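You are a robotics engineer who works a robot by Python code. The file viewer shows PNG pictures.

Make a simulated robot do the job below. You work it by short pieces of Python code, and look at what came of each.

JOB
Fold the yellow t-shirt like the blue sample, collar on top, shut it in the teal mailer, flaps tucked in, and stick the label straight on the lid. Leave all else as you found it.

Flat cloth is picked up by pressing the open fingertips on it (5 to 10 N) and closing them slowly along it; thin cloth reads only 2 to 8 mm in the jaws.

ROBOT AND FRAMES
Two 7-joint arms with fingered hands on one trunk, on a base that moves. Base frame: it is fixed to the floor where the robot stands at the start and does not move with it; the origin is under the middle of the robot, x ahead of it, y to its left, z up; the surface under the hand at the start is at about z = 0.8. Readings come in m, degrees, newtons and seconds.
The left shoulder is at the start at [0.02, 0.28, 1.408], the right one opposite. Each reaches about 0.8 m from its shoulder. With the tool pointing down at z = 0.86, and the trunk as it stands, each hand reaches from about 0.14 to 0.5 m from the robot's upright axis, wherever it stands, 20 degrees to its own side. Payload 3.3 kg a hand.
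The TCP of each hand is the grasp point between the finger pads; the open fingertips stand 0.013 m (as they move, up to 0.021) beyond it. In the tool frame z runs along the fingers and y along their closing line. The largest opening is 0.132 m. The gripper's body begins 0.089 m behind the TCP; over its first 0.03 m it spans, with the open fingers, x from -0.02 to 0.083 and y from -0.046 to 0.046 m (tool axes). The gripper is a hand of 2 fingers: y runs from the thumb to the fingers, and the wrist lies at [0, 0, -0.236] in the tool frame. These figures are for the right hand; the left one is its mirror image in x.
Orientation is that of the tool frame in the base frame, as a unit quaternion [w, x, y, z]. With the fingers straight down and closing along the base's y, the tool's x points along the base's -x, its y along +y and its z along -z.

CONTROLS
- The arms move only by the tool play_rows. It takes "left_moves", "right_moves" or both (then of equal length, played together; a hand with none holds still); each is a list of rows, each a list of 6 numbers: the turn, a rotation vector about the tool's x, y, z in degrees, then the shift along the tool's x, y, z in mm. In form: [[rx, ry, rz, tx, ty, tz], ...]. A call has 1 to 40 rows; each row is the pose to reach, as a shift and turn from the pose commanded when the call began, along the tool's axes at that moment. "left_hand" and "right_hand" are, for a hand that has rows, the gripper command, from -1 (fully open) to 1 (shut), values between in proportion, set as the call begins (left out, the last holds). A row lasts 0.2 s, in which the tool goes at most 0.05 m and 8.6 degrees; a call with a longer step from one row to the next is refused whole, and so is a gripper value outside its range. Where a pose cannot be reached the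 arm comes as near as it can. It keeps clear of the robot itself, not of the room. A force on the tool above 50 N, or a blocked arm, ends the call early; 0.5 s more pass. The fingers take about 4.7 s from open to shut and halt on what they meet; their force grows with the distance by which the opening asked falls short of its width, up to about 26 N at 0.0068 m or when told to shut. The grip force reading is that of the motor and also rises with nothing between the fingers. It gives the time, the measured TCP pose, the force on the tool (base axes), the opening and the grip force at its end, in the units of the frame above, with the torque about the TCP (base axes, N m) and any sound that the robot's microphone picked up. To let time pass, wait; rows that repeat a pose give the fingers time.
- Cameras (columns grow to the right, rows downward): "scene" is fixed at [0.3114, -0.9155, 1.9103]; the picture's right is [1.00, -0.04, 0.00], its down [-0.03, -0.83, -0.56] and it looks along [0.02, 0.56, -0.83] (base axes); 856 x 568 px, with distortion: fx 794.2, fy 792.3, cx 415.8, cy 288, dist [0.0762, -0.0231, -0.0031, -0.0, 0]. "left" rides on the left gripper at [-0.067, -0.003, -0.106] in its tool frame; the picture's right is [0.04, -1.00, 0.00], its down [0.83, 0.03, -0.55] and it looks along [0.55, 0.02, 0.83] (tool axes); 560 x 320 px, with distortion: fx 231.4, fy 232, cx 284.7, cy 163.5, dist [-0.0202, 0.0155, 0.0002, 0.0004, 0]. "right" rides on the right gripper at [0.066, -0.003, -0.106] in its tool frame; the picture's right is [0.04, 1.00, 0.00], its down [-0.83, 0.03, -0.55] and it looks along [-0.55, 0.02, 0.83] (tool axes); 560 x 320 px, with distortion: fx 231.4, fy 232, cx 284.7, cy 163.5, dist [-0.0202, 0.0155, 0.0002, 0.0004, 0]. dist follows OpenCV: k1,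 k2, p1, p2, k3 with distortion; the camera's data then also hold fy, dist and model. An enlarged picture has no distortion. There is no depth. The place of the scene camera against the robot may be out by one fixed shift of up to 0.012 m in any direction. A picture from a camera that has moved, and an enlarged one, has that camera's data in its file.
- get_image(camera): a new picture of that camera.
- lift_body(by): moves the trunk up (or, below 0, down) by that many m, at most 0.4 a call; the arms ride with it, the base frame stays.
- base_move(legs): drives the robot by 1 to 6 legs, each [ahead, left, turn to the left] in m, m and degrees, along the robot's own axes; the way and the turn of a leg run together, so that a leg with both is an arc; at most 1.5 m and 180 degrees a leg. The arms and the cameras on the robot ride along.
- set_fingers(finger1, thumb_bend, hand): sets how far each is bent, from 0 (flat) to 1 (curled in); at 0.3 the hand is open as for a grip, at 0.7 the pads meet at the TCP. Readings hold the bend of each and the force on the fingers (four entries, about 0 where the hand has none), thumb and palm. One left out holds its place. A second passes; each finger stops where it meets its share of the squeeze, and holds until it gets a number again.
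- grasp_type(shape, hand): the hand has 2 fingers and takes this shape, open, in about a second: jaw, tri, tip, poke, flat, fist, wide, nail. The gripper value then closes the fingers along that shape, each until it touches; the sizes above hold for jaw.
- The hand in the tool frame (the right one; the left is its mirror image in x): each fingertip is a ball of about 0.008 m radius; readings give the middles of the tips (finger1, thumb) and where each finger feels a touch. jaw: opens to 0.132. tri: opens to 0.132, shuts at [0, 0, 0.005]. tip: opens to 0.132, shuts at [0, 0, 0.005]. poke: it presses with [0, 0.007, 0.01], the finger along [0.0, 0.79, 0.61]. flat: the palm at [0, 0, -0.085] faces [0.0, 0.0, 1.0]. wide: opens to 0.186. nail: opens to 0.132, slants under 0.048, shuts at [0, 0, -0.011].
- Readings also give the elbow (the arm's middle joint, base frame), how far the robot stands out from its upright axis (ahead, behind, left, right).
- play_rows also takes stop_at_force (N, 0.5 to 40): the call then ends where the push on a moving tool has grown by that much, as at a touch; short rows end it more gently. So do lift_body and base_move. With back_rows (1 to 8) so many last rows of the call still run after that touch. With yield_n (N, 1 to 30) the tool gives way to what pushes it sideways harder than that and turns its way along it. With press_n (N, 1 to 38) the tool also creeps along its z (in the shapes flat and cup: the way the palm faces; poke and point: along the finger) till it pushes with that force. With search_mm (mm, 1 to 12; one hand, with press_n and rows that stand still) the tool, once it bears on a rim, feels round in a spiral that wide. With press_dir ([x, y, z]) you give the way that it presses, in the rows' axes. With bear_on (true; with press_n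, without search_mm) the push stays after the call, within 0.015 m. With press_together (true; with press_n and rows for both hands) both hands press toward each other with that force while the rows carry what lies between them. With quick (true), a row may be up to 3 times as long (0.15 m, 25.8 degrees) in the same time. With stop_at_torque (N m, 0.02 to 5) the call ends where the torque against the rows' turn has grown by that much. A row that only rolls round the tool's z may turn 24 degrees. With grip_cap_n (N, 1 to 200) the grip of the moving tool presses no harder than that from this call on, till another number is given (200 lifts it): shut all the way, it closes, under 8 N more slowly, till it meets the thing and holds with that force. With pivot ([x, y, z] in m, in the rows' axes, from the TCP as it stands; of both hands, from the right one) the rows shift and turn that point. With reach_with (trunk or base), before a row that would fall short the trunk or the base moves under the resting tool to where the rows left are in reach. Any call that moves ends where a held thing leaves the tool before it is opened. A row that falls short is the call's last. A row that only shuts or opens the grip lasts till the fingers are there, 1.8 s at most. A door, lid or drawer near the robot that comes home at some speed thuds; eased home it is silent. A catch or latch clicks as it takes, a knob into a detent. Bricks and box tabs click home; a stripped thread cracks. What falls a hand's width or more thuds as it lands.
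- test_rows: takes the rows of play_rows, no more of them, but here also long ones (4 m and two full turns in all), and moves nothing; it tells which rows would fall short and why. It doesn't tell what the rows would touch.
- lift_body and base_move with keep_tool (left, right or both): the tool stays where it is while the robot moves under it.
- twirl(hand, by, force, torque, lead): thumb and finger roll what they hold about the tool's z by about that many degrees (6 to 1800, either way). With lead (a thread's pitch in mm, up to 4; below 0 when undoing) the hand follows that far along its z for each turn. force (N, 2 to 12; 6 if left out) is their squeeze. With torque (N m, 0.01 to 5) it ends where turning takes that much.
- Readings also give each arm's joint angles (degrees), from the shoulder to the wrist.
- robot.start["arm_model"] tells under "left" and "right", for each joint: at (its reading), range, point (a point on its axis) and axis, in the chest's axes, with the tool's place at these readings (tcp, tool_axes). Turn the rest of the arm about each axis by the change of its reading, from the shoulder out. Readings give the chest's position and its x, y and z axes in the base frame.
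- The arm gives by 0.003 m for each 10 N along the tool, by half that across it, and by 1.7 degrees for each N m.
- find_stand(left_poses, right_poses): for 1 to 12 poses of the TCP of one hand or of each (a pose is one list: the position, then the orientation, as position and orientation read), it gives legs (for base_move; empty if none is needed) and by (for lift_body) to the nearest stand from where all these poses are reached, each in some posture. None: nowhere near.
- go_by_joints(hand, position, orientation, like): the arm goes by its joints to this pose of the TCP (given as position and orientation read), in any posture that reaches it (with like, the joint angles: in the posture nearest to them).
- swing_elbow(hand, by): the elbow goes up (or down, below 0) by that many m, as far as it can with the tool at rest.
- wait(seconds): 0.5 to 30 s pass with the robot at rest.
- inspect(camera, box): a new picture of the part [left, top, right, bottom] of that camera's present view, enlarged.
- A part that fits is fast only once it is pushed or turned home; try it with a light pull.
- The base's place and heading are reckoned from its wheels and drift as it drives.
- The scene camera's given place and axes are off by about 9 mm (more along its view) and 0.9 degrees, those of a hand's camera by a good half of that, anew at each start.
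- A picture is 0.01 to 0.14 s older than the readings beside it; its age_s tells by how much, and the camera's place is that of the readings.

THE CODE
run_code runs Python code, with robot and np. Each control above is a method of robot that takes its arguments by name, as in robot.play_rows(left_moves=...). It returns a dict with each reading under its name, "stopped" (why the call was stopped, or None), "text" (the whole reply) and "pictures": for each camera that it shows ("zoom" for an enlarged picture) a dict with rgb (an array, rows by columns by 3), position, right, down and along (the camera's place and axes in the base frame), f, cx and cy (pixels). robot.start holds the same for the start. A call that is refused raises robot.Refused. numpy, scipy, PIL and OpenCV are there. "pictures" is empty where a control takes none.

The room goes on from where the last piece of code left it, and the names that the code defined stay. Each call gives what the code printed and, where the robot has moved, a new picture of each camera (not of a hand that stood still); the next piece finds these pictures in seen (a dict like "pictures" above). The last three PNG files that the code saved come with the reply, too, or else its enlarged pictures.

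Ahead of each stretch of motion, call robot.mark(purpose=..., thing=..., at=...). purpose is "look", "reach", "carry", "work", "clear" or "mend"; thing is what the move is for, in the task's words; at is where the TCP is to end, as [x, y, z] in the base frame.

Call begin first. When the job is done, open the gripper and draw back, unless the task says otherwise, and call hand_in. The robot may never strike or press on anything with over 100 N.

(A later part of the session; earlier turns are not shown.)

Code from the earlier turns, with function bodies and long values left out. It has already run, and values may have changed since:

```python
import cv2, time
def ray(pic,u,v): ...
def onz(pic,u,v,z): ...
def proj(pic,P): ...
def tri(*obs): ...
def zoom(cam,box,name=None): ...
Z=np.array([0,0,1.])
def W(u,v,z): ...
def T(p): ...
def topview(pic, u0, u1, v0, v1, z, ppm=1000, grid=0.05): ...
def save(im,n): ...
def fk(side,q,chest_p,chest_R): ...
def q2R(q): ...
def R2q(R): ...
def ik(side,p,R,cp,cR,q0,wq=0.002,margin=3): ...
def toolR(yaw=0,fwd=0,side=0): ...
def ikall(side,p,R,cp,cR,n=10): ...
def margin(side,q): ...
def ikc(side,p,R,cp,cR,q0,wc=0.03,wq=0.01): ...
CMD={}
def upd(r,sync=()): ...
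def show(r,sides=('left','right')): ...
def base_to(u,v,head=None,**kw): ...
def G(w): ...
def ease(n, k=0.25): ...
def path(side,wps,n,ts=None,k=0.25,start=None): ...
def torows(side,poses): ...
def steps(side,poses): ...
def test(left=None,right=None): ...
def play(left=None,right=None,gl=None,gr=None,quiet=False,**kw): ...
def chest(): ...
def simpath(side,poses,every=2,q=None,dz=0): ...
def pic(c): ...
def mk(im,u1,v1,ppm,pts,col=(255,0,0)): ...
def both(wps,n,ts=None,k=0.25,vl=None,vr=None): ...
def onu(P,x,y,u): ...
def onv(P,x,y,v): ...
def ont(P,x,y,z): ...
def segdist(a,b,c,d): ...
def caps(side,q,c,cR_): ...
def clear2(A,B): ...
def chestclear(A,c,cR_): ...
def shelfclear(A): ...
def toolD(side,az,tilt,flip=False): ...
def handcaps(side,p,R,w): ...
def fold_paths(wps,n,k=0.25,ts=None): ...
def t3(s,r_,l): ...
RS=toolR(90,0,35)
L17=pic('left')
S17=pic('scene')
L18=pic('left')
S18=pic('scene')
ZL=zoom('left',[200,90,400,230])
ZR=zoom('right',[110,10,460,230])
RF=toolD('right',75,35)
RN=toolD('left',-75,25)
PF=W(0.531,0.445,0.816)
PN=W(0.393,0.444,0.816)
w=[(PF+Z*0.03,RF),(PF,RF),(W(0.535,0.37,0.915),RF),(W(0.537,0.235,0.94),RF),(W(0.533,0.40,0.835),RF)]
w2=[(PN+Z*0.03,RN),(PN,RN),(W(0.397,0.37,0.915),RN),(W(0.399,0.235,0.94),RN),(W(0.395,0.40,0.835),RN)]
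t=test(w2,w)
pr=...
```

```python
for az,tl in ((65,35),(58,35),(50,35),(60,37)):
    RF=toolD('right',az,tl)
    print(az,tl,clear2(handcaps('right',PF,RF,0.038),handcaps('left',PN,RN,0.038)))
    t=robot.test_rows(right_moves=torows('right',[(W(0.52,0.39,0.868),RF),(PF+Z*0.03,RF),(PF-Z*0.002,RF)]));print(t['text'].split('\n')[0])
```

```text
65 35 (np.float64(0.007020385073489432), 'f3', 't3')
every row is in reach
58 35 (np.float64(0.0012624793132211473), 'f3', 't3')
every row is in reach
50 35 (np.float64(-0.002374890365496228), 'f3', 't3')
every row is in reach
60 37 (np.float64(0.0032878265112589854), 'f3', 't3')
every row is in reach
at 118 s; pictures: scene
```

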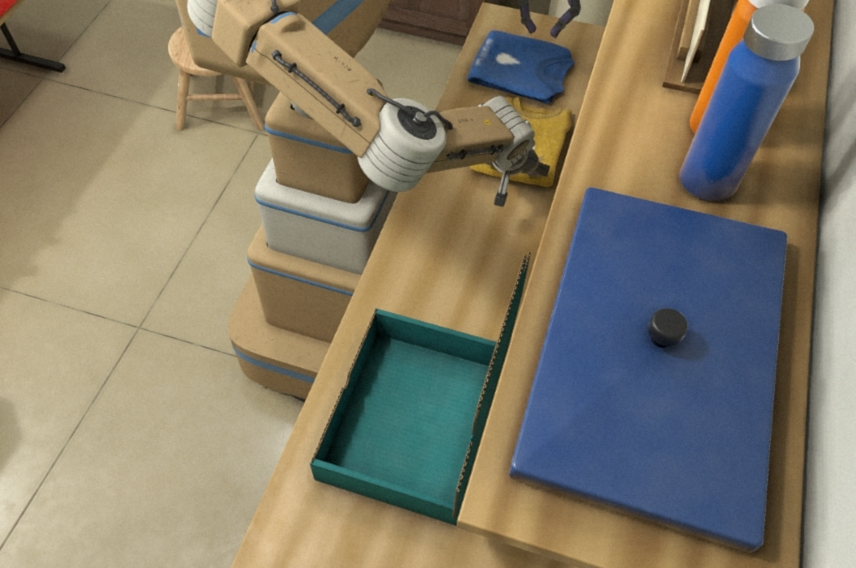

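```python
RF=toolD('right',65,35);RN=toolD('left',-55,30)
PF=W(0.532,0.447,0.816);PN=W(0.392,0.443,0.816)
print(clear2(handcaps('right',PF,RF,0.038),handcaps('left',PN,RN,0.038)))
w=[(PF+Z*0.03,RF),(PF,RF),(W(0.535,0.37,0.915),RF),(W(0.537,0.235,0.94),RF),(W(0.533,0.40,0.835),RF)]
w2=[(PN+Z*0.03,RN),(PN,RN),(W(0.397,0.37,0.915),RN),(W(0.399,0.235,0.94),RN),(W(0.395,0.40,0.835),RN)]
t=test(w2,w)
if 'every row is in reach' in t['text']:
    robot.mark(purpose='mend',thing='yellow t-shirt',at=(PF+Z*0.03).tolist())
    pr=path('right',[(W(0.478,0.283,0.858),toolR(88,0,35)),(W(0.52,0.39,0.868),RF),(PF+Z*0.03,RF)],11)
    pl=path('left',[(W(0.395,0.46,0.89),RN),(PN+Z*0.03,RN)],11)
    print(min(clear2(handcaps('right',*a,0.04),handcaps('left',*b,0.04)) for a,b in zip(pr,pl)))
    r=play(pl,pr,G(0.038),G(0.038))
    o=[]
    for s,p,R in (('left',PN,RN),('right',PF,RF)):
        z=zoom(s,[160,30,410,210]);im=z['rgb'].copy()
        for sg in (1,-1):
            x=proj(z,p+R@np.array([0,sg*0.027,0.005]))[0];cv2.circle(im,(int(x[0]),int(x[1])),12,(255,0,0),1)
        o.append(im)
    save(cv2.resize(np.hstack(o),None,fx=1.3,fy=1.3),'a.png')
```

```text
(np.float64(0.026986617814611414), 'f3', 't2')
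L steps (np.float64(0.1956), np.float64(36.3))
R steps (np.float64(0.1956), np.float64(25.0))
every row is in reach
left fingertips at the last pose, as now bent (base frame): [[0.49, 0.228, 0.83], [0.531, 0.239, 0.831]]
right fingertips at the last pose, as now bent (base frame): [[0.619, 0.212, 0.83], [0.662, 0.168, 0.83]]
(np.float64(0.02628392591238767), 'f3', 't2')
  resync left 0.1216 26.1
  resync right 0.1647 19.2
t 119.3 stopped stopped in row 4 (right hand): the held thing left the tool; the commanded pose is now the measured one
  left uvz [0.4278 0.5104 0.9407] z [ 0.07 -0.32 -0.95] y [-0.98 -0.19 -0.01] F [-0.1  0.2  0.4] w 0.0367 g 0.0 q [90, 47, -101, 120, -62, -4, -8] elb [0.32 0.79 1.27]
  right uvz [0.484  0.2903 0.862 ] z [ 0.04  0.57 -0.82] y [-0.99  0.1   0.02] F [-0.1  0.3  0.6] w 0.0355 g 0.0 q [73, 22, -101, 85, -39, 0, -25] elb [ 0.37 -0.05  1.18]
  base [0.1856, 0.2688, -20.2] chest [0.088 0.317 1.273]
at 119 s; pictures: scene, right, left, a.png
```

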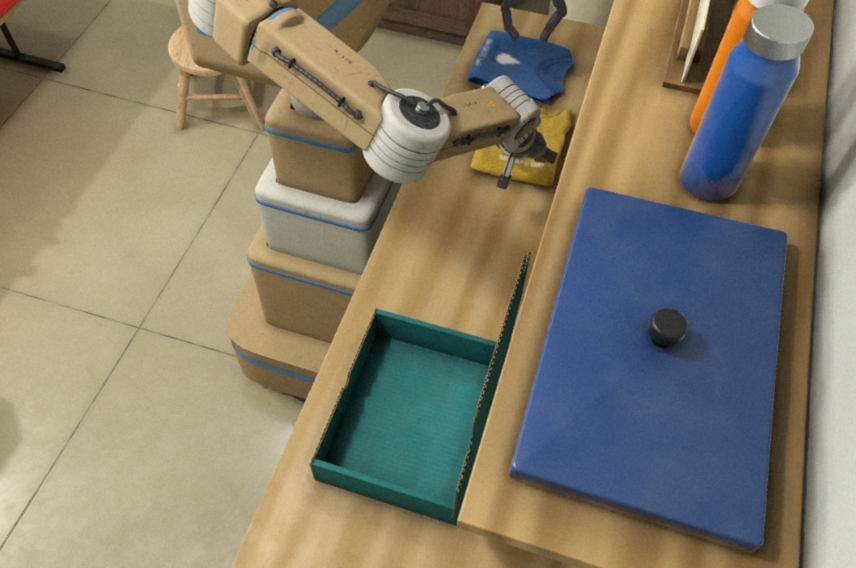

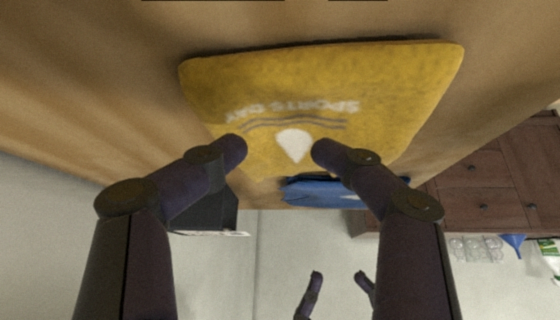

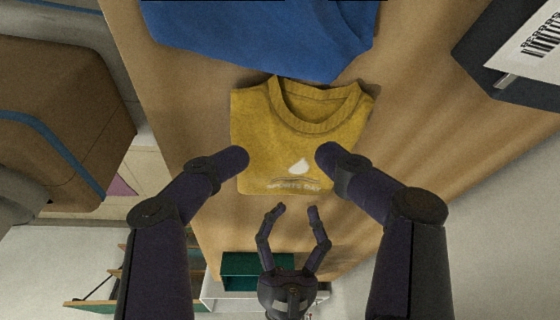

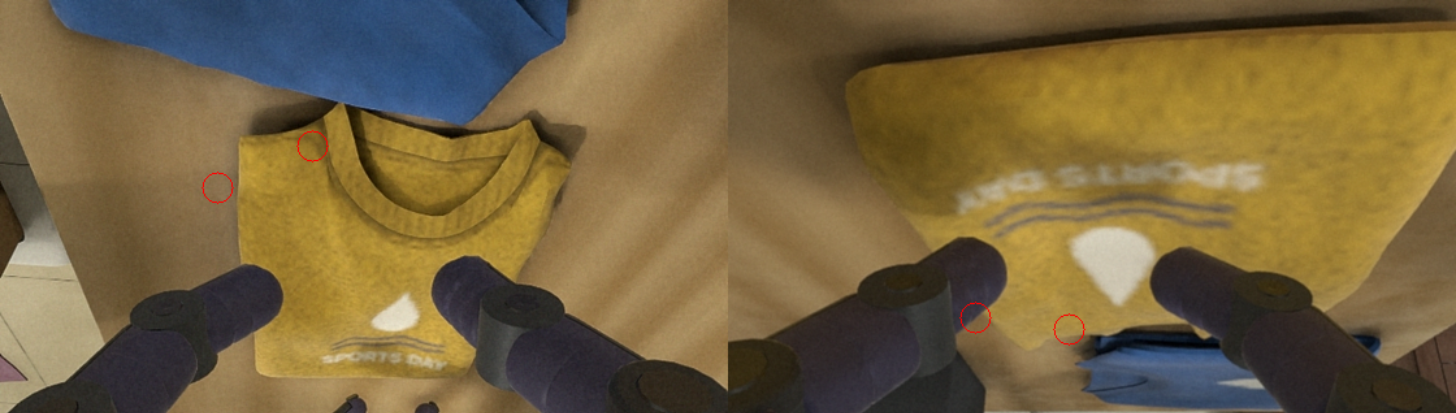

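```python
PN=W(0.392,0.438,0.816)
pr=path('right',[(W(0.52,0.39,0.868),RF),(PF+Z*0.03,RF)],8)
pl=path('left',[(W(0.395,0.455,0.885),RN),(PN+Z*0.03,RN)],8)
print(steps('right',pr),steps('left',pl))
r=play(pl,pr)
o=[]
for s,p,R in (('left',PN,RN),('right',PF,RF)):
    z=zoom(s,[160,30,410,210]);im=z['rgb'].copy()
    for sg in (1,-1):
        x=proj(z,p+R@np.array([0,sg*0.027,0.005]))[0];cv2.circle(im,(int(x[0]),int(x[1])),12,(255,0,0),1)
    o.append(im)
save(cv2.resize(np.hstack(o),None,fx=1.3,fy=1.3),'a.png')
```

```text
(np.float64(0.0255), np.float64(4.6)) (np.float64(0.0258), np.float64(5.1))
t 121.5 stopped None
  left uvz [0.3919 0.4379 0.8458] z [ 0.29 -0.41 -0.87] y [-0.82 -0.57 -0.  ] F [ 0.1 -0.3  0.1] w 0.0371 g 0.1 q [64, 42, -103, 123, -37, -40, 1] elb [0.31 0.77 1.16]
  right uvz [0.532  0.4475 0.8456] z [ 0.24  0.52 -0.82] y [-0.91  0.42  0.  ] F [-0.   0.3  0.5] w 0.0378 g 0.1 q [68, -12, -98, 49, -37, -9, -13] elb [0.36 0.12 1.16]
  base [0.1855, 0.2688, -20.2] chest [0.088 0.317 1.273]
at 122 s; pictures: scene, right, left, a.png
```

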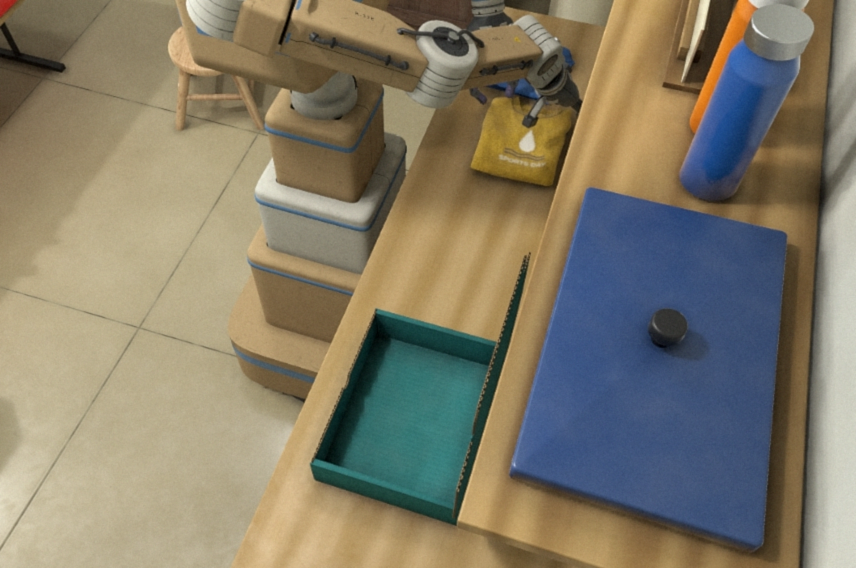

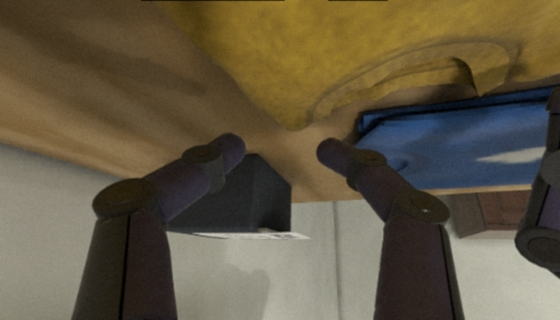

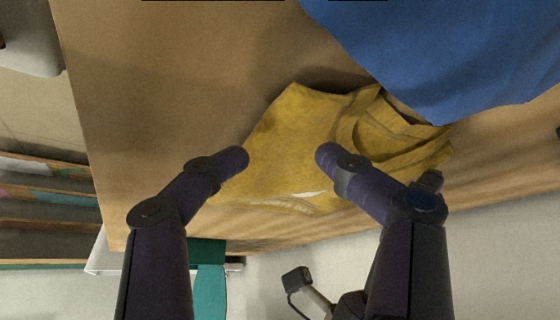

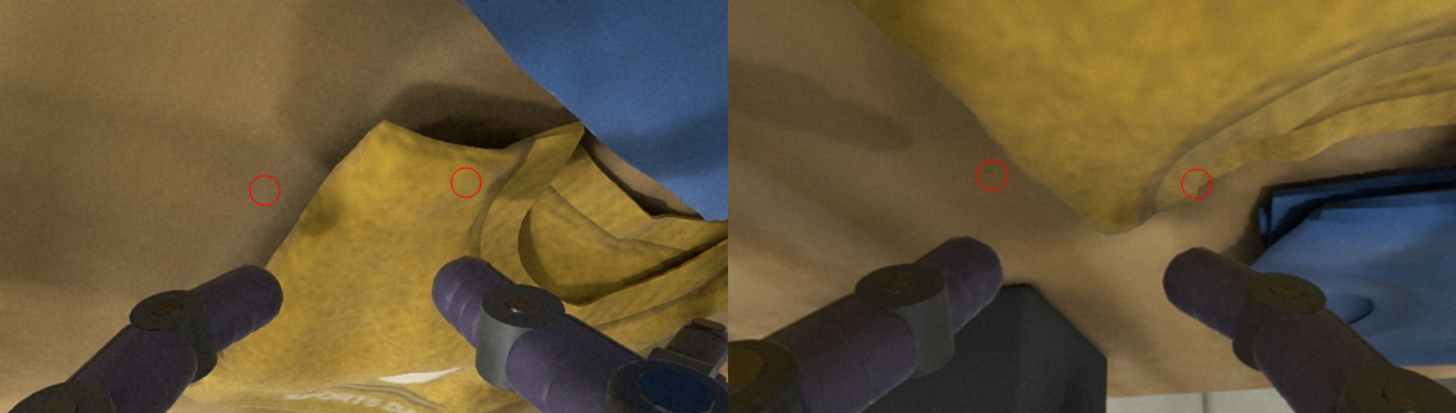

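```python
PF=W(0.531,0.443,0.816)
pr=path('right',[(PF+Z*0.001-RF[:,2]*0.002,RF)],4);pl=path('left',[(PN+Z*0.001-RN[:,2]*0.002,RN)],4)
r=play(pl,pr)
r=play([CMD['left']]*3,[CMD['right']]*3,press_n=6)
r=play([CMD['left']]*3,[CMD['right']]*3,1,1,press_n=6)
for s in ('left','right'): print(r[s+'_fingertips'],r[s+'_bend'])
pL_,RL_=CMD['left'];pR_,RR_=CMD['right']
r=play(path('left',[(pL_+W(-0.002,-0.014,0.045),RN)],5),path('right',[(pR_+W(0.002,-0.014,0.045),RF)],5))
a=zoom('left',[140,10,480,220]);b=zoom('right',[140,10,480,220])
save(cv2.resize(np.hstack([a['rgb'],b['rgb']]),None,fx=1.3,fy=1.3),'a.png')
ZS=zoom('scene',[455,75,595,195],'b.png')
```

```text
t 122.9 stopped None
  left uvz [0.3913 0.4389 0.8185] z [ 0.29 -0.41 -0.87] y [-0.82 -0.57 -0.  ] F [-0.2 -0.1  0.1] w 0.0371 g 0.1 q [60, 41, -106, 118, -29, -40, -6] elb [0.31 0.77 1.15]
  right uvz [0.5311 0.4421 0.8181] z [ 0.24  0.52 -0.82] y [-0.91  0.42  0.  ] F [-0.1  0.2  0.6] w 0.0378 g 0.1 q [64, -13, -100, 44, -33, -7, -16] elb [0.35 0.13 1.15]
  base [0.1856, 0.2688, -20.2] chest [0.088 0.317 1.273]
  resync left 0.0041 0.2
  resync right 0.0044 0.3
t 123.9 stopped None
  left uvz [0.3925 0.4368 0.8153] z [ 0.29 -0.41 -0.87] y [-0.82 -0.58 -0.  ] F [-0.3  0.3  1.6] w 0.0371 g 0.1 q [60, 41, -106, 117, -29, -40, -7] elb [0.31 0.76 1.15]
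  right uvz [0.5321 0.4447 0.8156] z [ 0.24  0.52 -0.82] y [-0.91  0.42  0.  ] F [-0.3  0.2  2.3] w 0.0378 g 0.0 q [64, -14, -101, 41, -33, -6, -16] elb [0.35 0.13 1.15]
  base [0.1855, 0.2688, -20.2] chest [0.088 0.317 1.273]
  resync left 0.0024 0.2
  resync right 0.0026 0.5
t 127.2 stopped None
  left uvz [0.3947 0.436  0.8148] z [ 0.29 -0.41 -0.86] y [-0.82 -0.58 -0.  ] F [2.  0.1 6.2] w 0.0016 g 26.3 q [60, 40, -106, 117, -28, -40, -8] elb [0.31 0.76 1.14]
  right uvz [0.5321 0.447  0.8144] z [ 0.24  0.52 -0.82] y [-0.91  0.42  0.  ] F [-2.  -0.2  5.7] w 0.0055 g 25.9 q [64, -15, -101, 39, -33, -5, -16] elb [0.35 0.14 1.15]
  base [0.1855, 0.2688, -20.2] chest [0.087 0.317 1.273]
[[0.0, 0.0025, 0.0047], [0.0, -0.0153, 0.0036]] [0.72, 0.66]
[[0.0003, 0.0158, 0.0031], [-0.0008, -0.0021, 0.0027]] [0.66, 0.7]
t 128.6 stopped None
  left uvz [0.3922 0.4218 0.8577] z [ 0.28 -0.41 -0.87] y [-0.82 -0.57  0.01] F [ 0.8 -0.  -0.4] w 0.0004 g 11.5 q [66, 38, -102, 124, -42, -41, 9] elb [0.33 0.75 1.17]
  right uvz [0.5346 0.432  0.8574] z [ 0.24  0.52 -0.82] y [-0.91  0.42 -0.  ] F [-0.7  0.1  0.2] w 0.0055 g 26.4 q [69, -8, -96, 56, -39, -12, -11] elb [0.37 0.1  1.17]
  base [0.1856, 0.2688, -20.2] chest [0.088 0.317 1.273]
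at 130 s; pictures: scene, right, left, a.png, b.png
```

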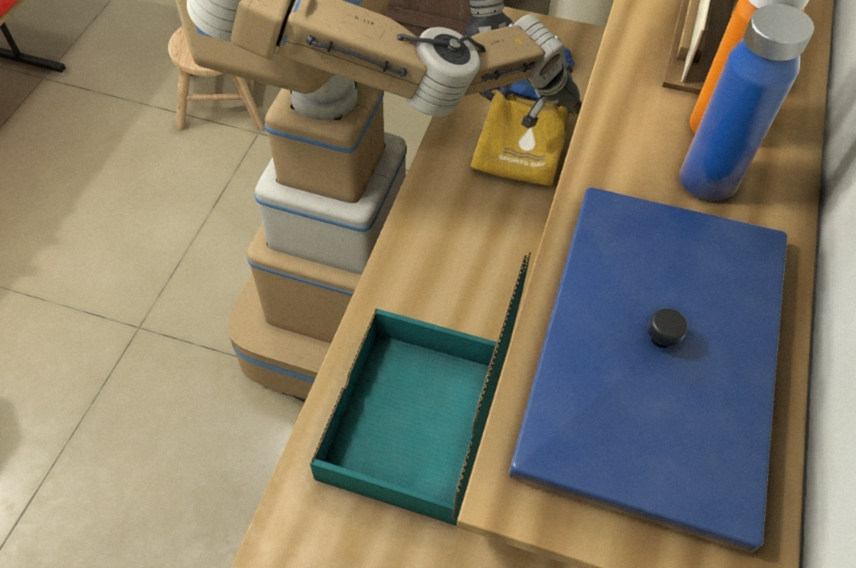

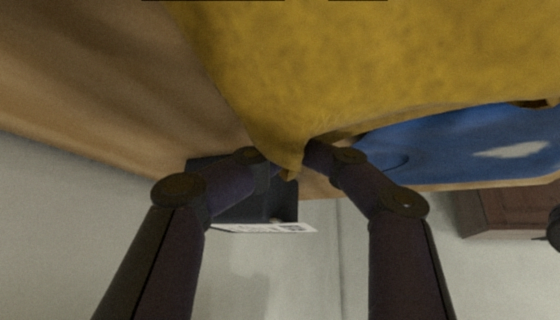

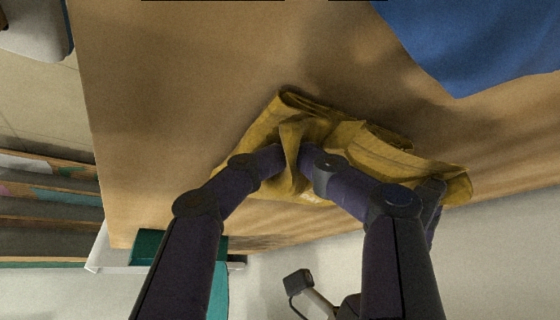

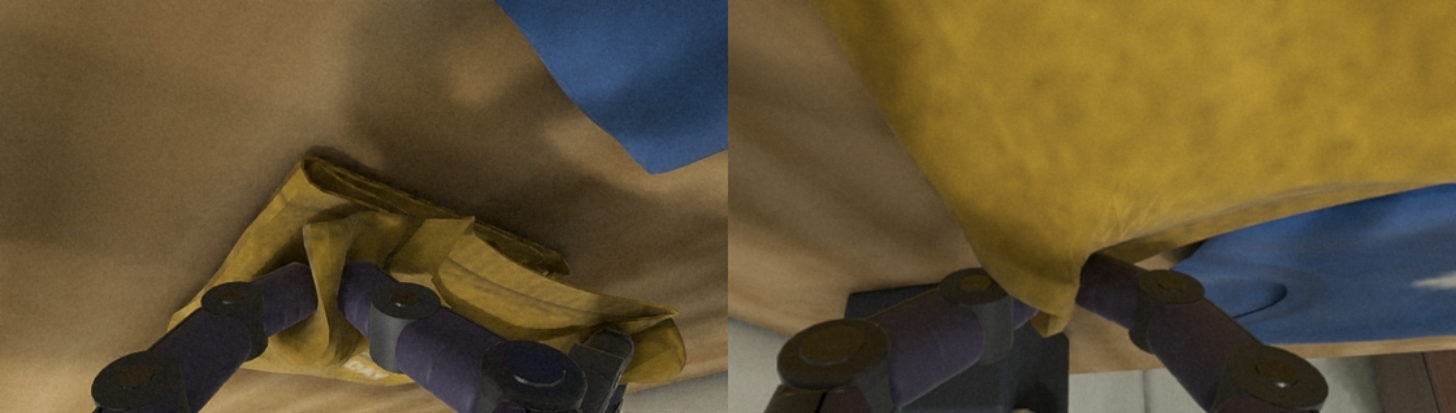

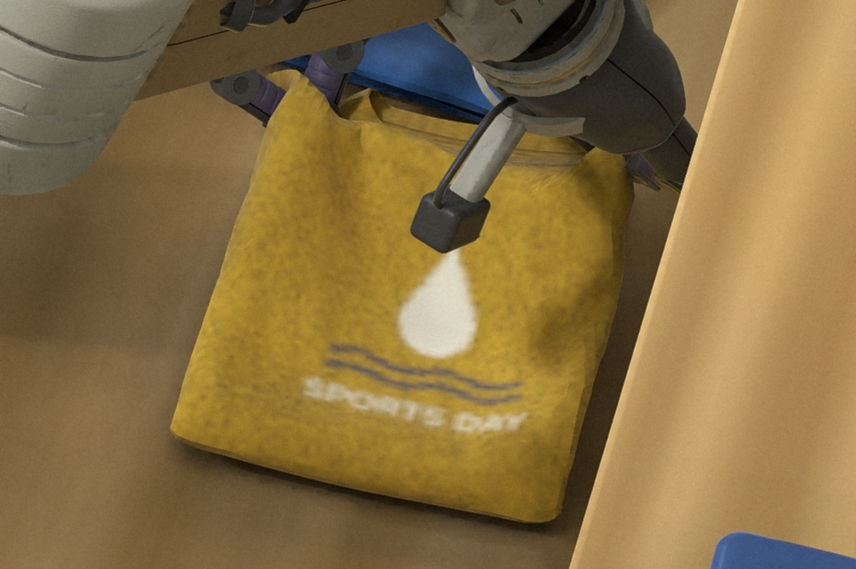

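```python
pL0,pR0=pL_,pR_
def re_paths(wps,n,k=0.25,ts=None):
    return (path('left',[(W(T(pL0)[0]+du-0.001,v-0.004,z),RN) for du,v,z in wps],n,ts,k),
            path('right',[(W(T(pR0)[0]+du+0.001,v+0.006,z),RF) for du,v,z in wps],n,ts,k))
pl,pr=re_paths([(0.002,0.365,0.92),(0.004,0.29,0.948),(0.006,0.215,0.942)],13)
t=test(pl,pr)
if 'every row is in reach' in t['text']:
    r=play(pl,pr)
    ZS=zoom('scene',[440,90,600,230],'b.png')
    a=zoom('left',[140,0,480,220]);b=zoom('right',[140,0,480,220])
    save(cv2.resize(np.hstack([a['rgb'],b['rgb']]),None,fx=1.3,fy=1.3),'a.png')
```

```text
L steps (np.float64(0.0236), np.float64(0.0))
R steps (np.float64(0.0237), np.float64(0.0))
every row is in reach
left fingertips at the last pose, as now bent (base frame): [[0.445, 0.054, 0.934], [0.463, 0.059, 0.934]]
right fingertips at the last pose, as now bent (base frame): [[0.573, 0.03, 0.936], [0.585, 0.018, 0.936]]
t 137.6 stopped None
  left uvz [0.399  0.2096 0.939 ] z [ 0.28 -0.4  -0.87] y [-0.82 -0.57  0.  ] F [0.7 0.2 0. ] w 0.0004 g 11.2 q [82, -9, -96, 99, -66, -32, 46] elb [0.38 0.52 1.23]
  right uvz [0.5395 0.2189 0.9401] z [ 0.24  0.52 -0.82] y [-0.91  0.42 -0.  ] F [-0.5  0.3  0.2] w 0.0055 g 25.8 q [78, 34, -89, 97, -49, -8, -10] elb [ 0.35 -0.11  1.22]
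  base [0.1855, 0.2688, -20.2] chest [0.089 0.314 1.273]
at 138 s; pictures: scene, right, left, b.png, a.png
```

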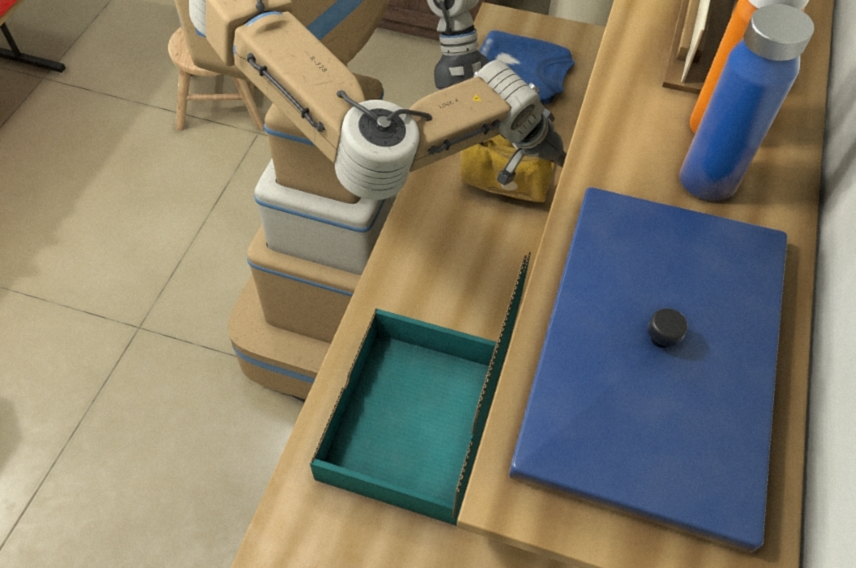

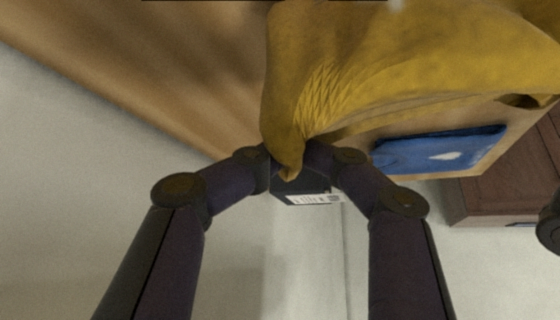

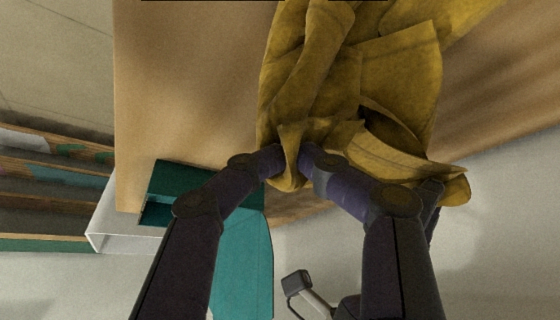

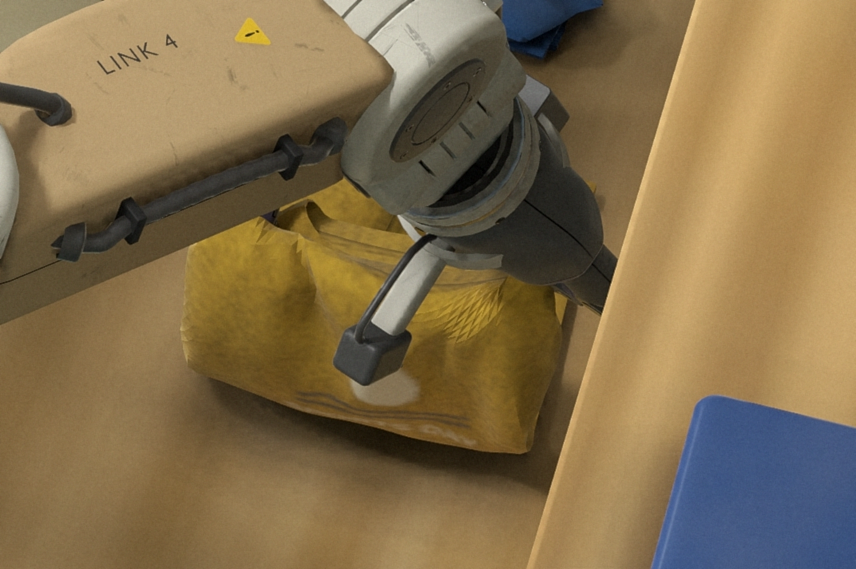

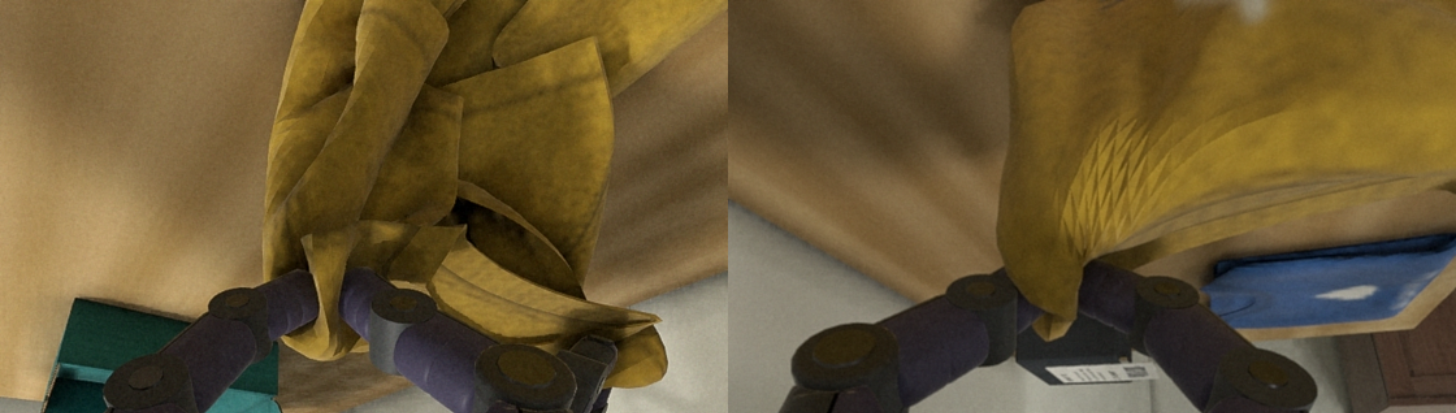

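```python
robot.mark(purpose='work',thing='yellow t-shirt',at=W(0.533,0.399,0.836).tolist())
pl,pr=re_paths([(0.004,0.29,0.93),(0.002,0.358,0.882),(0.0,0.393,0.838)],14)
t=test(pl,pr)
if 'every row is in reach' in t['text']:
    r=play(pl,pr)
    ZS=zoom('scene',[455,85,595,205],'b.png')
    a=zoom('left',[140,0,480,220]);b=zoom('right',[140,0,480,220])
    save(cv2.resize(np.hstack([a['rgb'],b['rgb']]),None,fx=1.3,fy=1.3),'a.png')
```

```text
L steps (np.float64(0.0196), np.float64(0.0))
R steps (np.float64(0.0196), np.float64(0.0))
every row is in reach
left fingertips at the last pose, as now bent (base frame): [[0.502, 0.224, 0.831], [0.519, 0.228, 0.831]]
right fingertips at the last pose, as now bent (base frame): [[0.629, 0.199, 0.833], [0.642, 0.187, 0.833]]
t 141.6 stopped None
  left uvz [0.3933 0.3883 0.8361] z [ 0.28 -0.41 -0.87] y [-0.82 -0.58  0.01] F [ 0.4 -0.   0.1] w 0.0004 g 11.9 q [66, 30, -107, 117, -38, -42, 9] elb [0.34 0.72 1.16]
  right uvz [0.5335 0.3976 0.8356] z [ 0.24  0.52 -0.82] y [-0.91  0.42 -0.  ] F [-0.6 -0.   0.6] w 0.0055 g 25.8 q [66, -1, -96, 61, -37, -13, -16] elb [0.37 0.07 1.15]
  base [0.1856, 0.2688, -20.2] chest [0.088 0.317 1.274]
at 142 s; pictures: scene, right, left, b.png, a.png
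```

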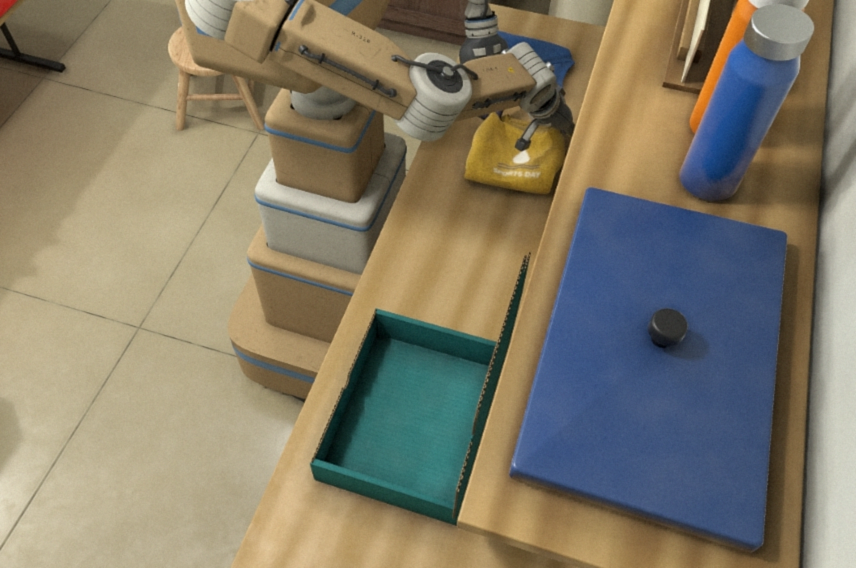

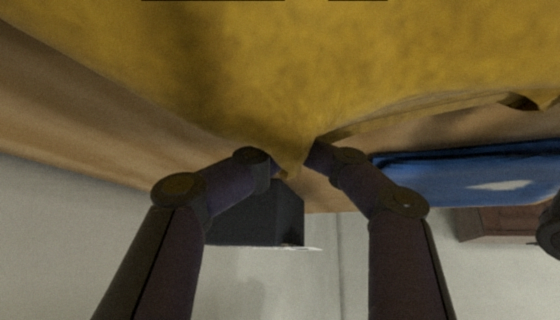

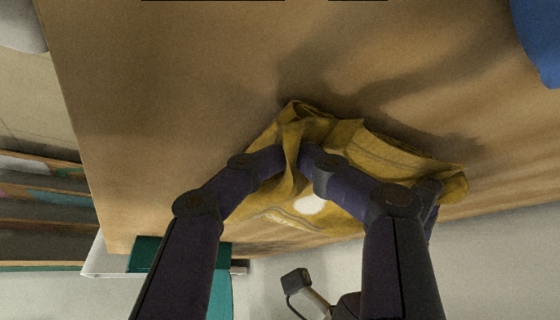

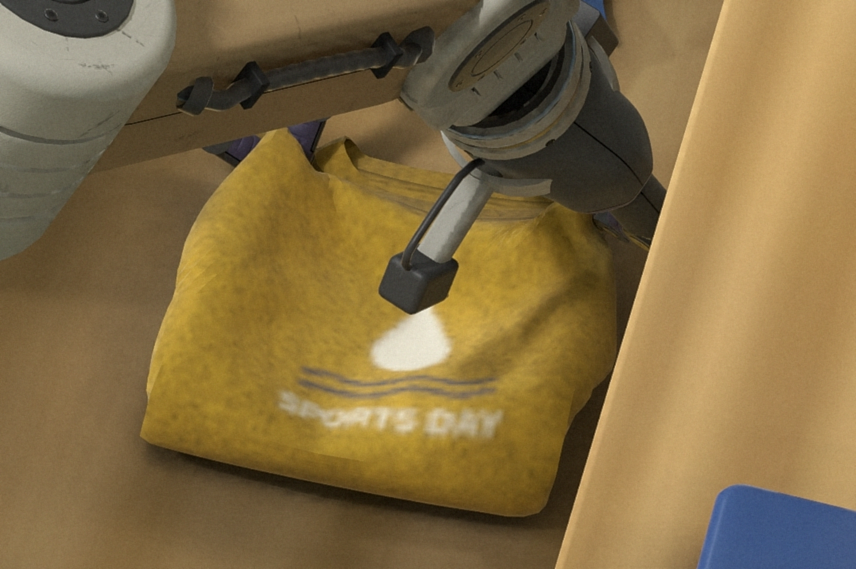

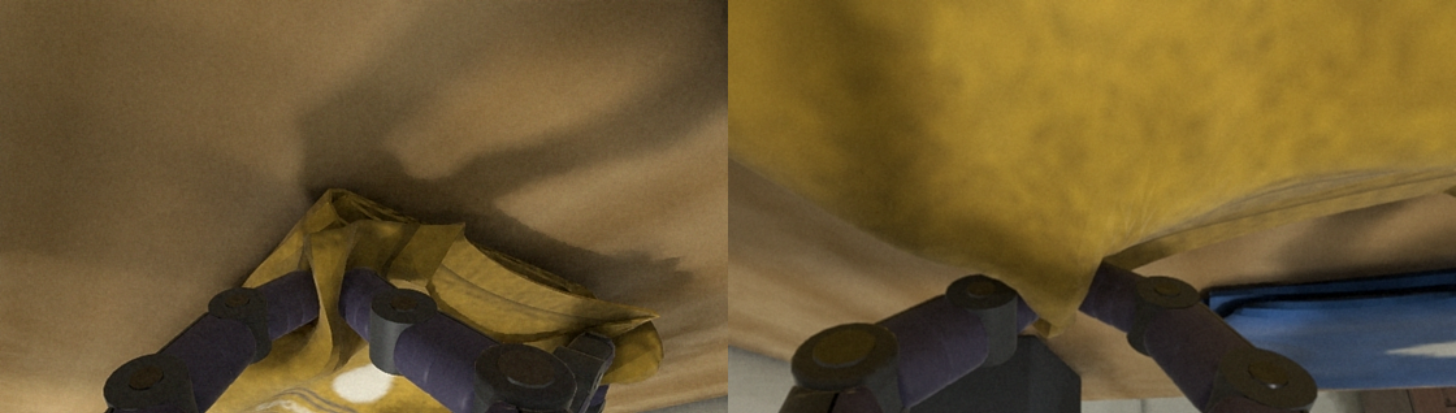

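```python
robot.mark(purpose='clear',thing='yellow t-shirt',at=W(0.48,0.25,0.92).tolist())
r=play([CMD['left']],[CMD['right']],G(0.03),G(0.03))
pL_,RL_=CMD['left'];pR_,RR_=CMD['right']
pl=path('left',[(pL_+W(-0.003,0.003,0.04),RL_),(W(0.44,0.43,0.925),toolR(100,0,-8))],9,ts=[0.35,1])
pr=path('right',[(pR_+W(0.003,0.0,0.04),RR_),(W(0.50,0.27,0.925),toolR(85,0,14))],9,ts=[0.35,1])
t=test(pl,pr);print(min(clear2(handcaps('right',*a,0.03),handcaps('left',*b,0.03)) for a,b in zip(pr,pl)))
r=play(pl,pr)
L19=pic('left');R19=pic('right');S19=pic('scene')
ZS=zoom('scene',[455,85,595,205],'b.png')
save(np.hstack([topview(P,0.34,0.60,0.18,0.48,0.818,1600,0.02) for P in (L19,R19,S19)]),'a.png')
```

```text
t 142.8 stopped None
  left uvz [0.3931 0.3884 0.8361] z [ 0.28 -0.41 -0.87] y [-0.82 -0.58  0.01] F [-0.2 -0.1  0.2] w 0.0316 g 0.2 q [66, 30, -107, 117, -38, -42, 9] elb [0.34 0.72 1.16]
  right uvz [0.5336 0.3976 0.8355] z [ 0.24  0.52 -0.82] y [-0.91  0.42 -0.  ] F [0.  0.  0.2] w 0.0296 g 0.0 q [66, -1, -96, 61, -37, -13, -16] elb [0.37 0.07 1.15]
  base [0.1856, 0.2688, -20.2] chest [0.088 0.317 1.274]
L steps (np.float64(0.0191), np.float64(7.0))
R steps (np.float64(0.0374), np.float64(6.1))
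every row is in reach
left fingertips at the last pose, as now bent (base frame): [[0.539, 0.252, 0.918], [0.585, 0.244, 0.918]]
right fingertips at the last pose, as now bent (base frame): [[0.542, 0.088, 0.918], [0.584, 0.068, 0.917]]
(np.float64(0.02767366562798235), 'f3', 't2')
t 145.9 stopped None
  left uvz [0.4398 0.4284 0.9221] z [-0.01 -0.14 -0.99] y [-0.98 -0.17  0.03] F [ 0.  -0.1  0.1] w 0.0316 g 0.1 q [92, 18, -104, 102, -69, 0, 4] elb [0.39 0.66 1.27]
  right uvz [0.5005 0.2689 0.9223] z [ 0.    0.24 -0.97] y [-1.    0.08  0.02] F [0.2 0.5 0.3] w 0.0293 g 0.1 q [87, 8, -96, 77, -69, 3, -17] elb [0.39 0.02 1.25]
  base [0.1856, 0.2688, -20.2] chest [0.089 0.316 1.273]
at 146 s; pictures: scene, right, left, b.png, a.png
```

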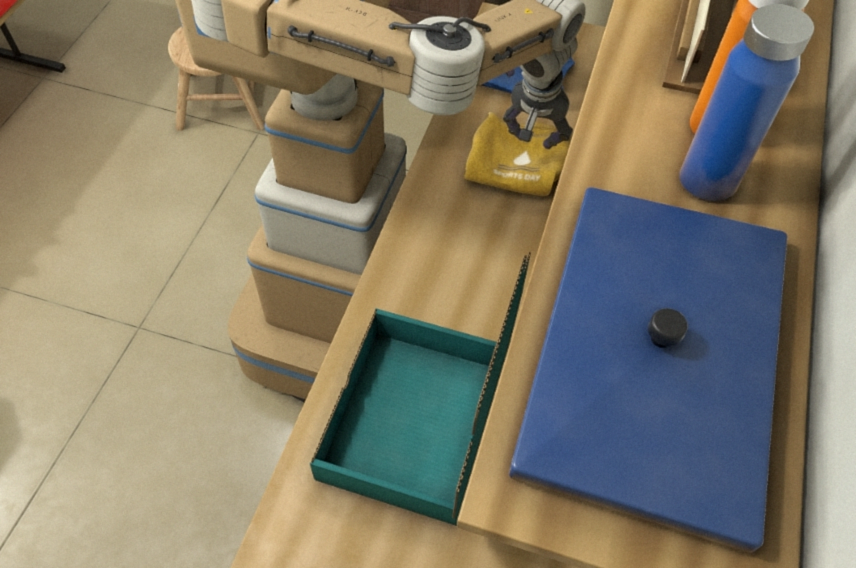

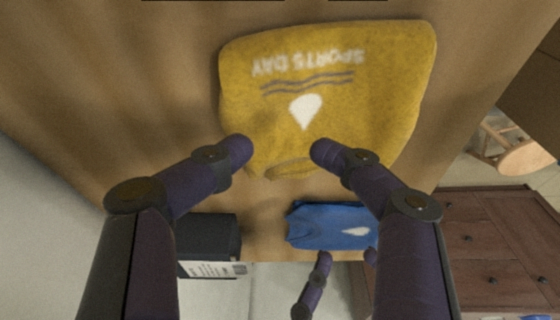

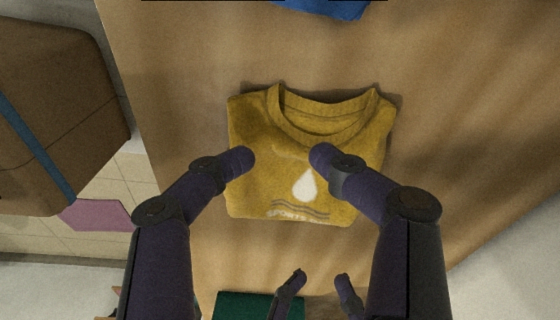

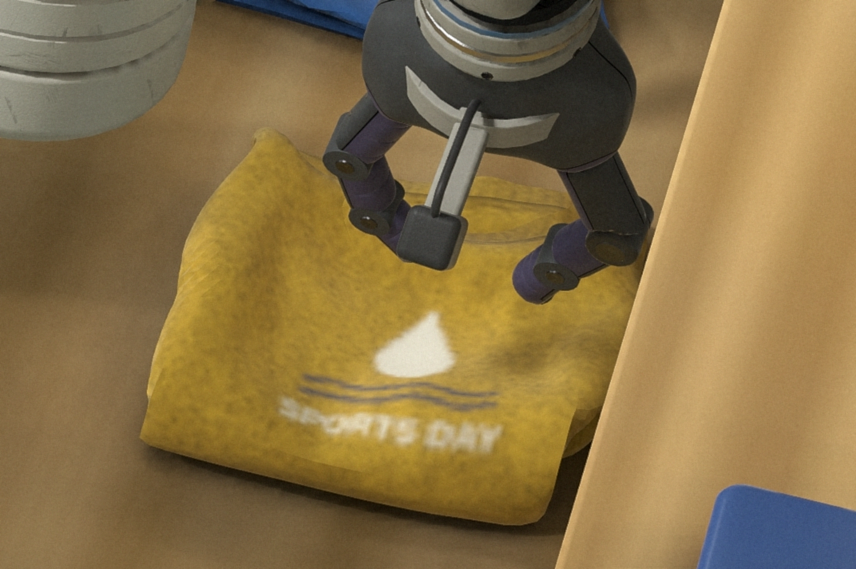

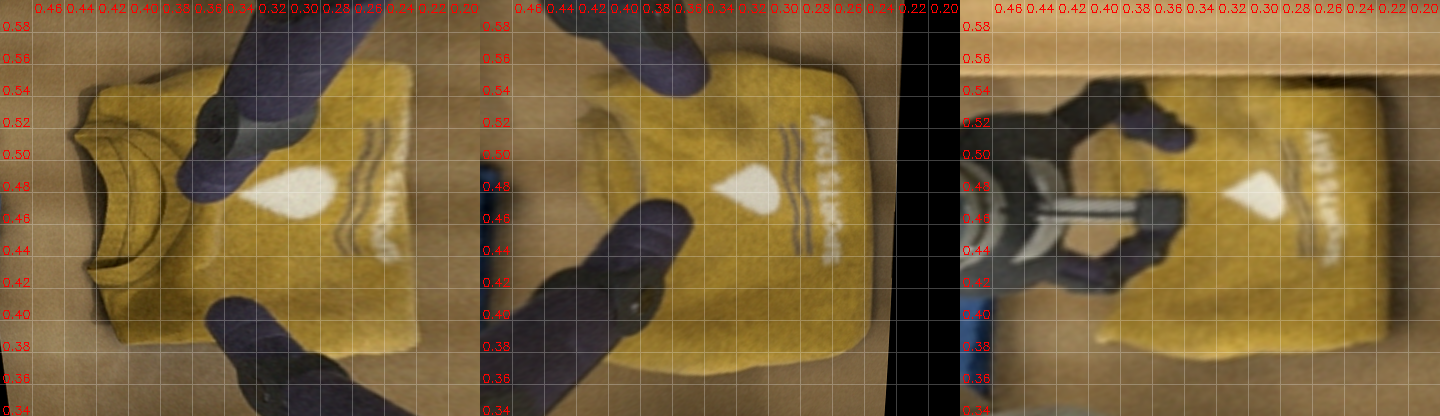

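```python
RG=toolR(0,10,8);PG=W(0.469,0.246,0.819)
robot.mark(purpose='reach',thing='yellow t-shirt',at=(PG+Z*0.045).tolist())
pr=path('right',[(W(0.475,0.25,0.895),toolR(25,8,9)),(PG+Z*0.045,RG)],13)
t=test(None,pr)
if 'every row is in reach' in t['text']:
    r=play(None,pr,None,G(0.046))
    R20=pic('right');L20=pic('left')
    z=zoom('right',[140,10,440,230]);im=z['rgb'].copy()
    for sg in (1,-1):
        x=proj(z,PG+RG@np.array([0,sg*0.031,0.005]))[0];cv2.circle(im,(int(x[0]),int(x[1])),12,(255,0,0),1)
    save(cv2.resize(im,None,fx=1.7,fy=1.7),'a.png')
    save(topview(R20,0.34,0.60,0.16,0.48,0.815,2000,0.02),'b.png')
```

```text
R steps (np.float64(0.01), np.float64(8.0))
every row is in reach
right fingertips at the last pose, as now bent (base frame): [[0.534, 0.087, 0.86], [0.519, 0.044, 0.853]]
t 148.8 stopped None
  right uvz [0.4692 0.2445 0.8608] z [ 0.17  0.14 -0.98] y [-0.    0.99  0.14] F [0.2 0.3 0.3] w 0.0449 g 0.0 q [75, 11, -95, 91, -72, -24, 76] elb [0.38 0.01 1.19]
  base [0.1856, 0.2688, -20.2] chest [0.089 0.316 1.274]
at 149 s; pictures: scene, right, a.png, b.png
```

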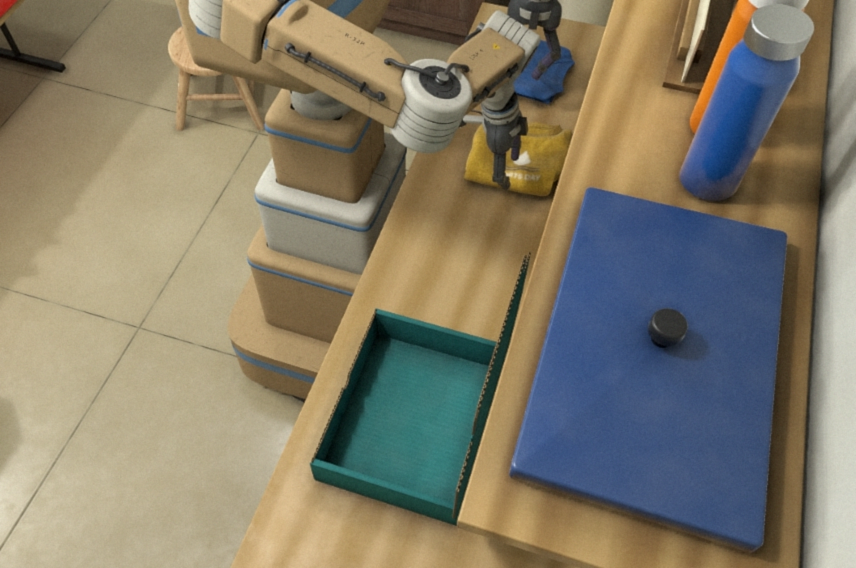

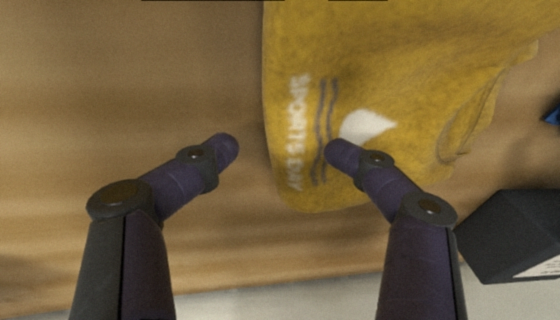

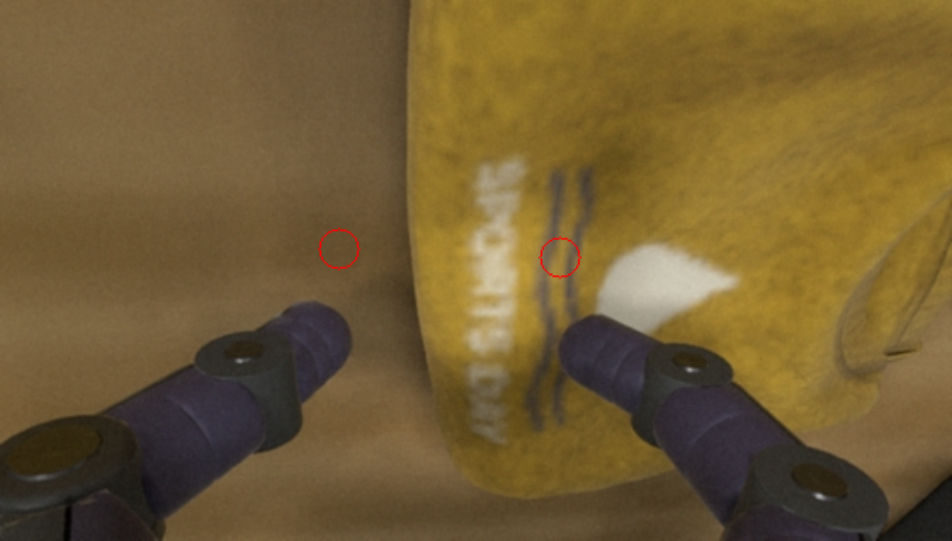

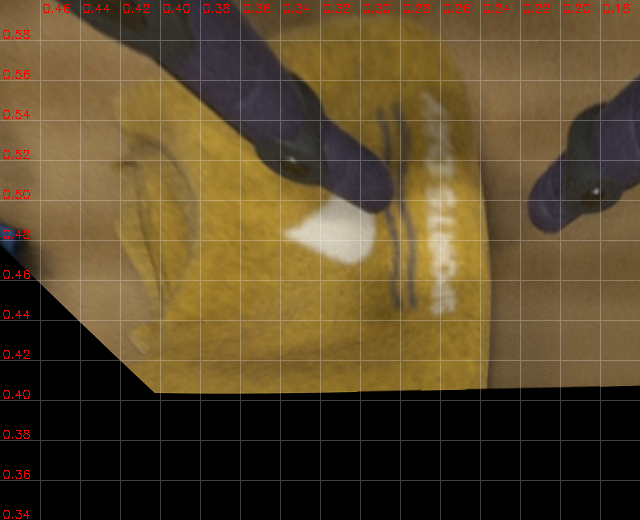

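```python
PG=W(0.469,0.253,0.819)
robot.mark(purpose='reach',thing='yellow t-shirt',at=PG.tolist())
r=play(None,path('right',[(PG+Z*0.004,RG)],5))
r=play(None,[CMD['right']]*3,press_n=6)
r=play(None,[CMD['right']]*4,None,1,press_n=6)
print(r['right_fingertips'],r['right_bend'])
a=zoom('right',[140,10,440,230]);b=zoom('left',[190,60,430,250])
save(cv2.resize(np.hstack([a['rgb'],b['rgb']]),None,fx=1.3,fy=1.3),'a.png')
ZS=zoom('scene',[455,85,595,205],'b.png')
```

```text
t 150.2 stopped None
  right uvz [0.4694 0.2517 0.8205] z [ 0.17  0.14 -0.98] y [-0.    0.99  0.14] F [ 0.3 -0.1  0.9] w 0.0449 g 0.0 q [70, 9, -98, 84, -66, -26, 70] elb [0.38 0.02 1.17]
  base [0.1856, 0.2688, -20.2] chest [0.089 0.316 1.274]
  resync right 0.0044 0.3
t 151.1 stopped None
  right uvz [0.4698 0.2513 0.819 ] z [ 0.17  0.13 -0.98] y [-0.    0.99  0.14] F [-0.8 -0.3  4.8] w 0.0452 g 0.1 q [70, 9, -98, 83, -65, -26, 70] elb [0.38 0.02 1.17]
  base [0.1855, 0.2688, -20.2] chest [0.088 0.316 1.274]
  resync right 0.0036 0.5
t 154.6 stopped None
  right uvz [0.4706 0.2537 0.8164] z [ 0.17  0.14 -0.97] y [-0.    0.99  0.14] F [-0.4  1.4  6. ] w 0.0062 g 25.5 q [70, 9, -98, 83, -64, -26, 69] elb [0.38 0.02 1.17]
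  base [0.1856, 0.2688, -20.2] chest [0.088 0.316 1.274]
[[-0.0006, 0.0169, 0.0039], [-0.0003, 0.0006, 0.0032]] [0.65, 0.7]
at 155 s; pictures: scene, right, a.png, b.png
```

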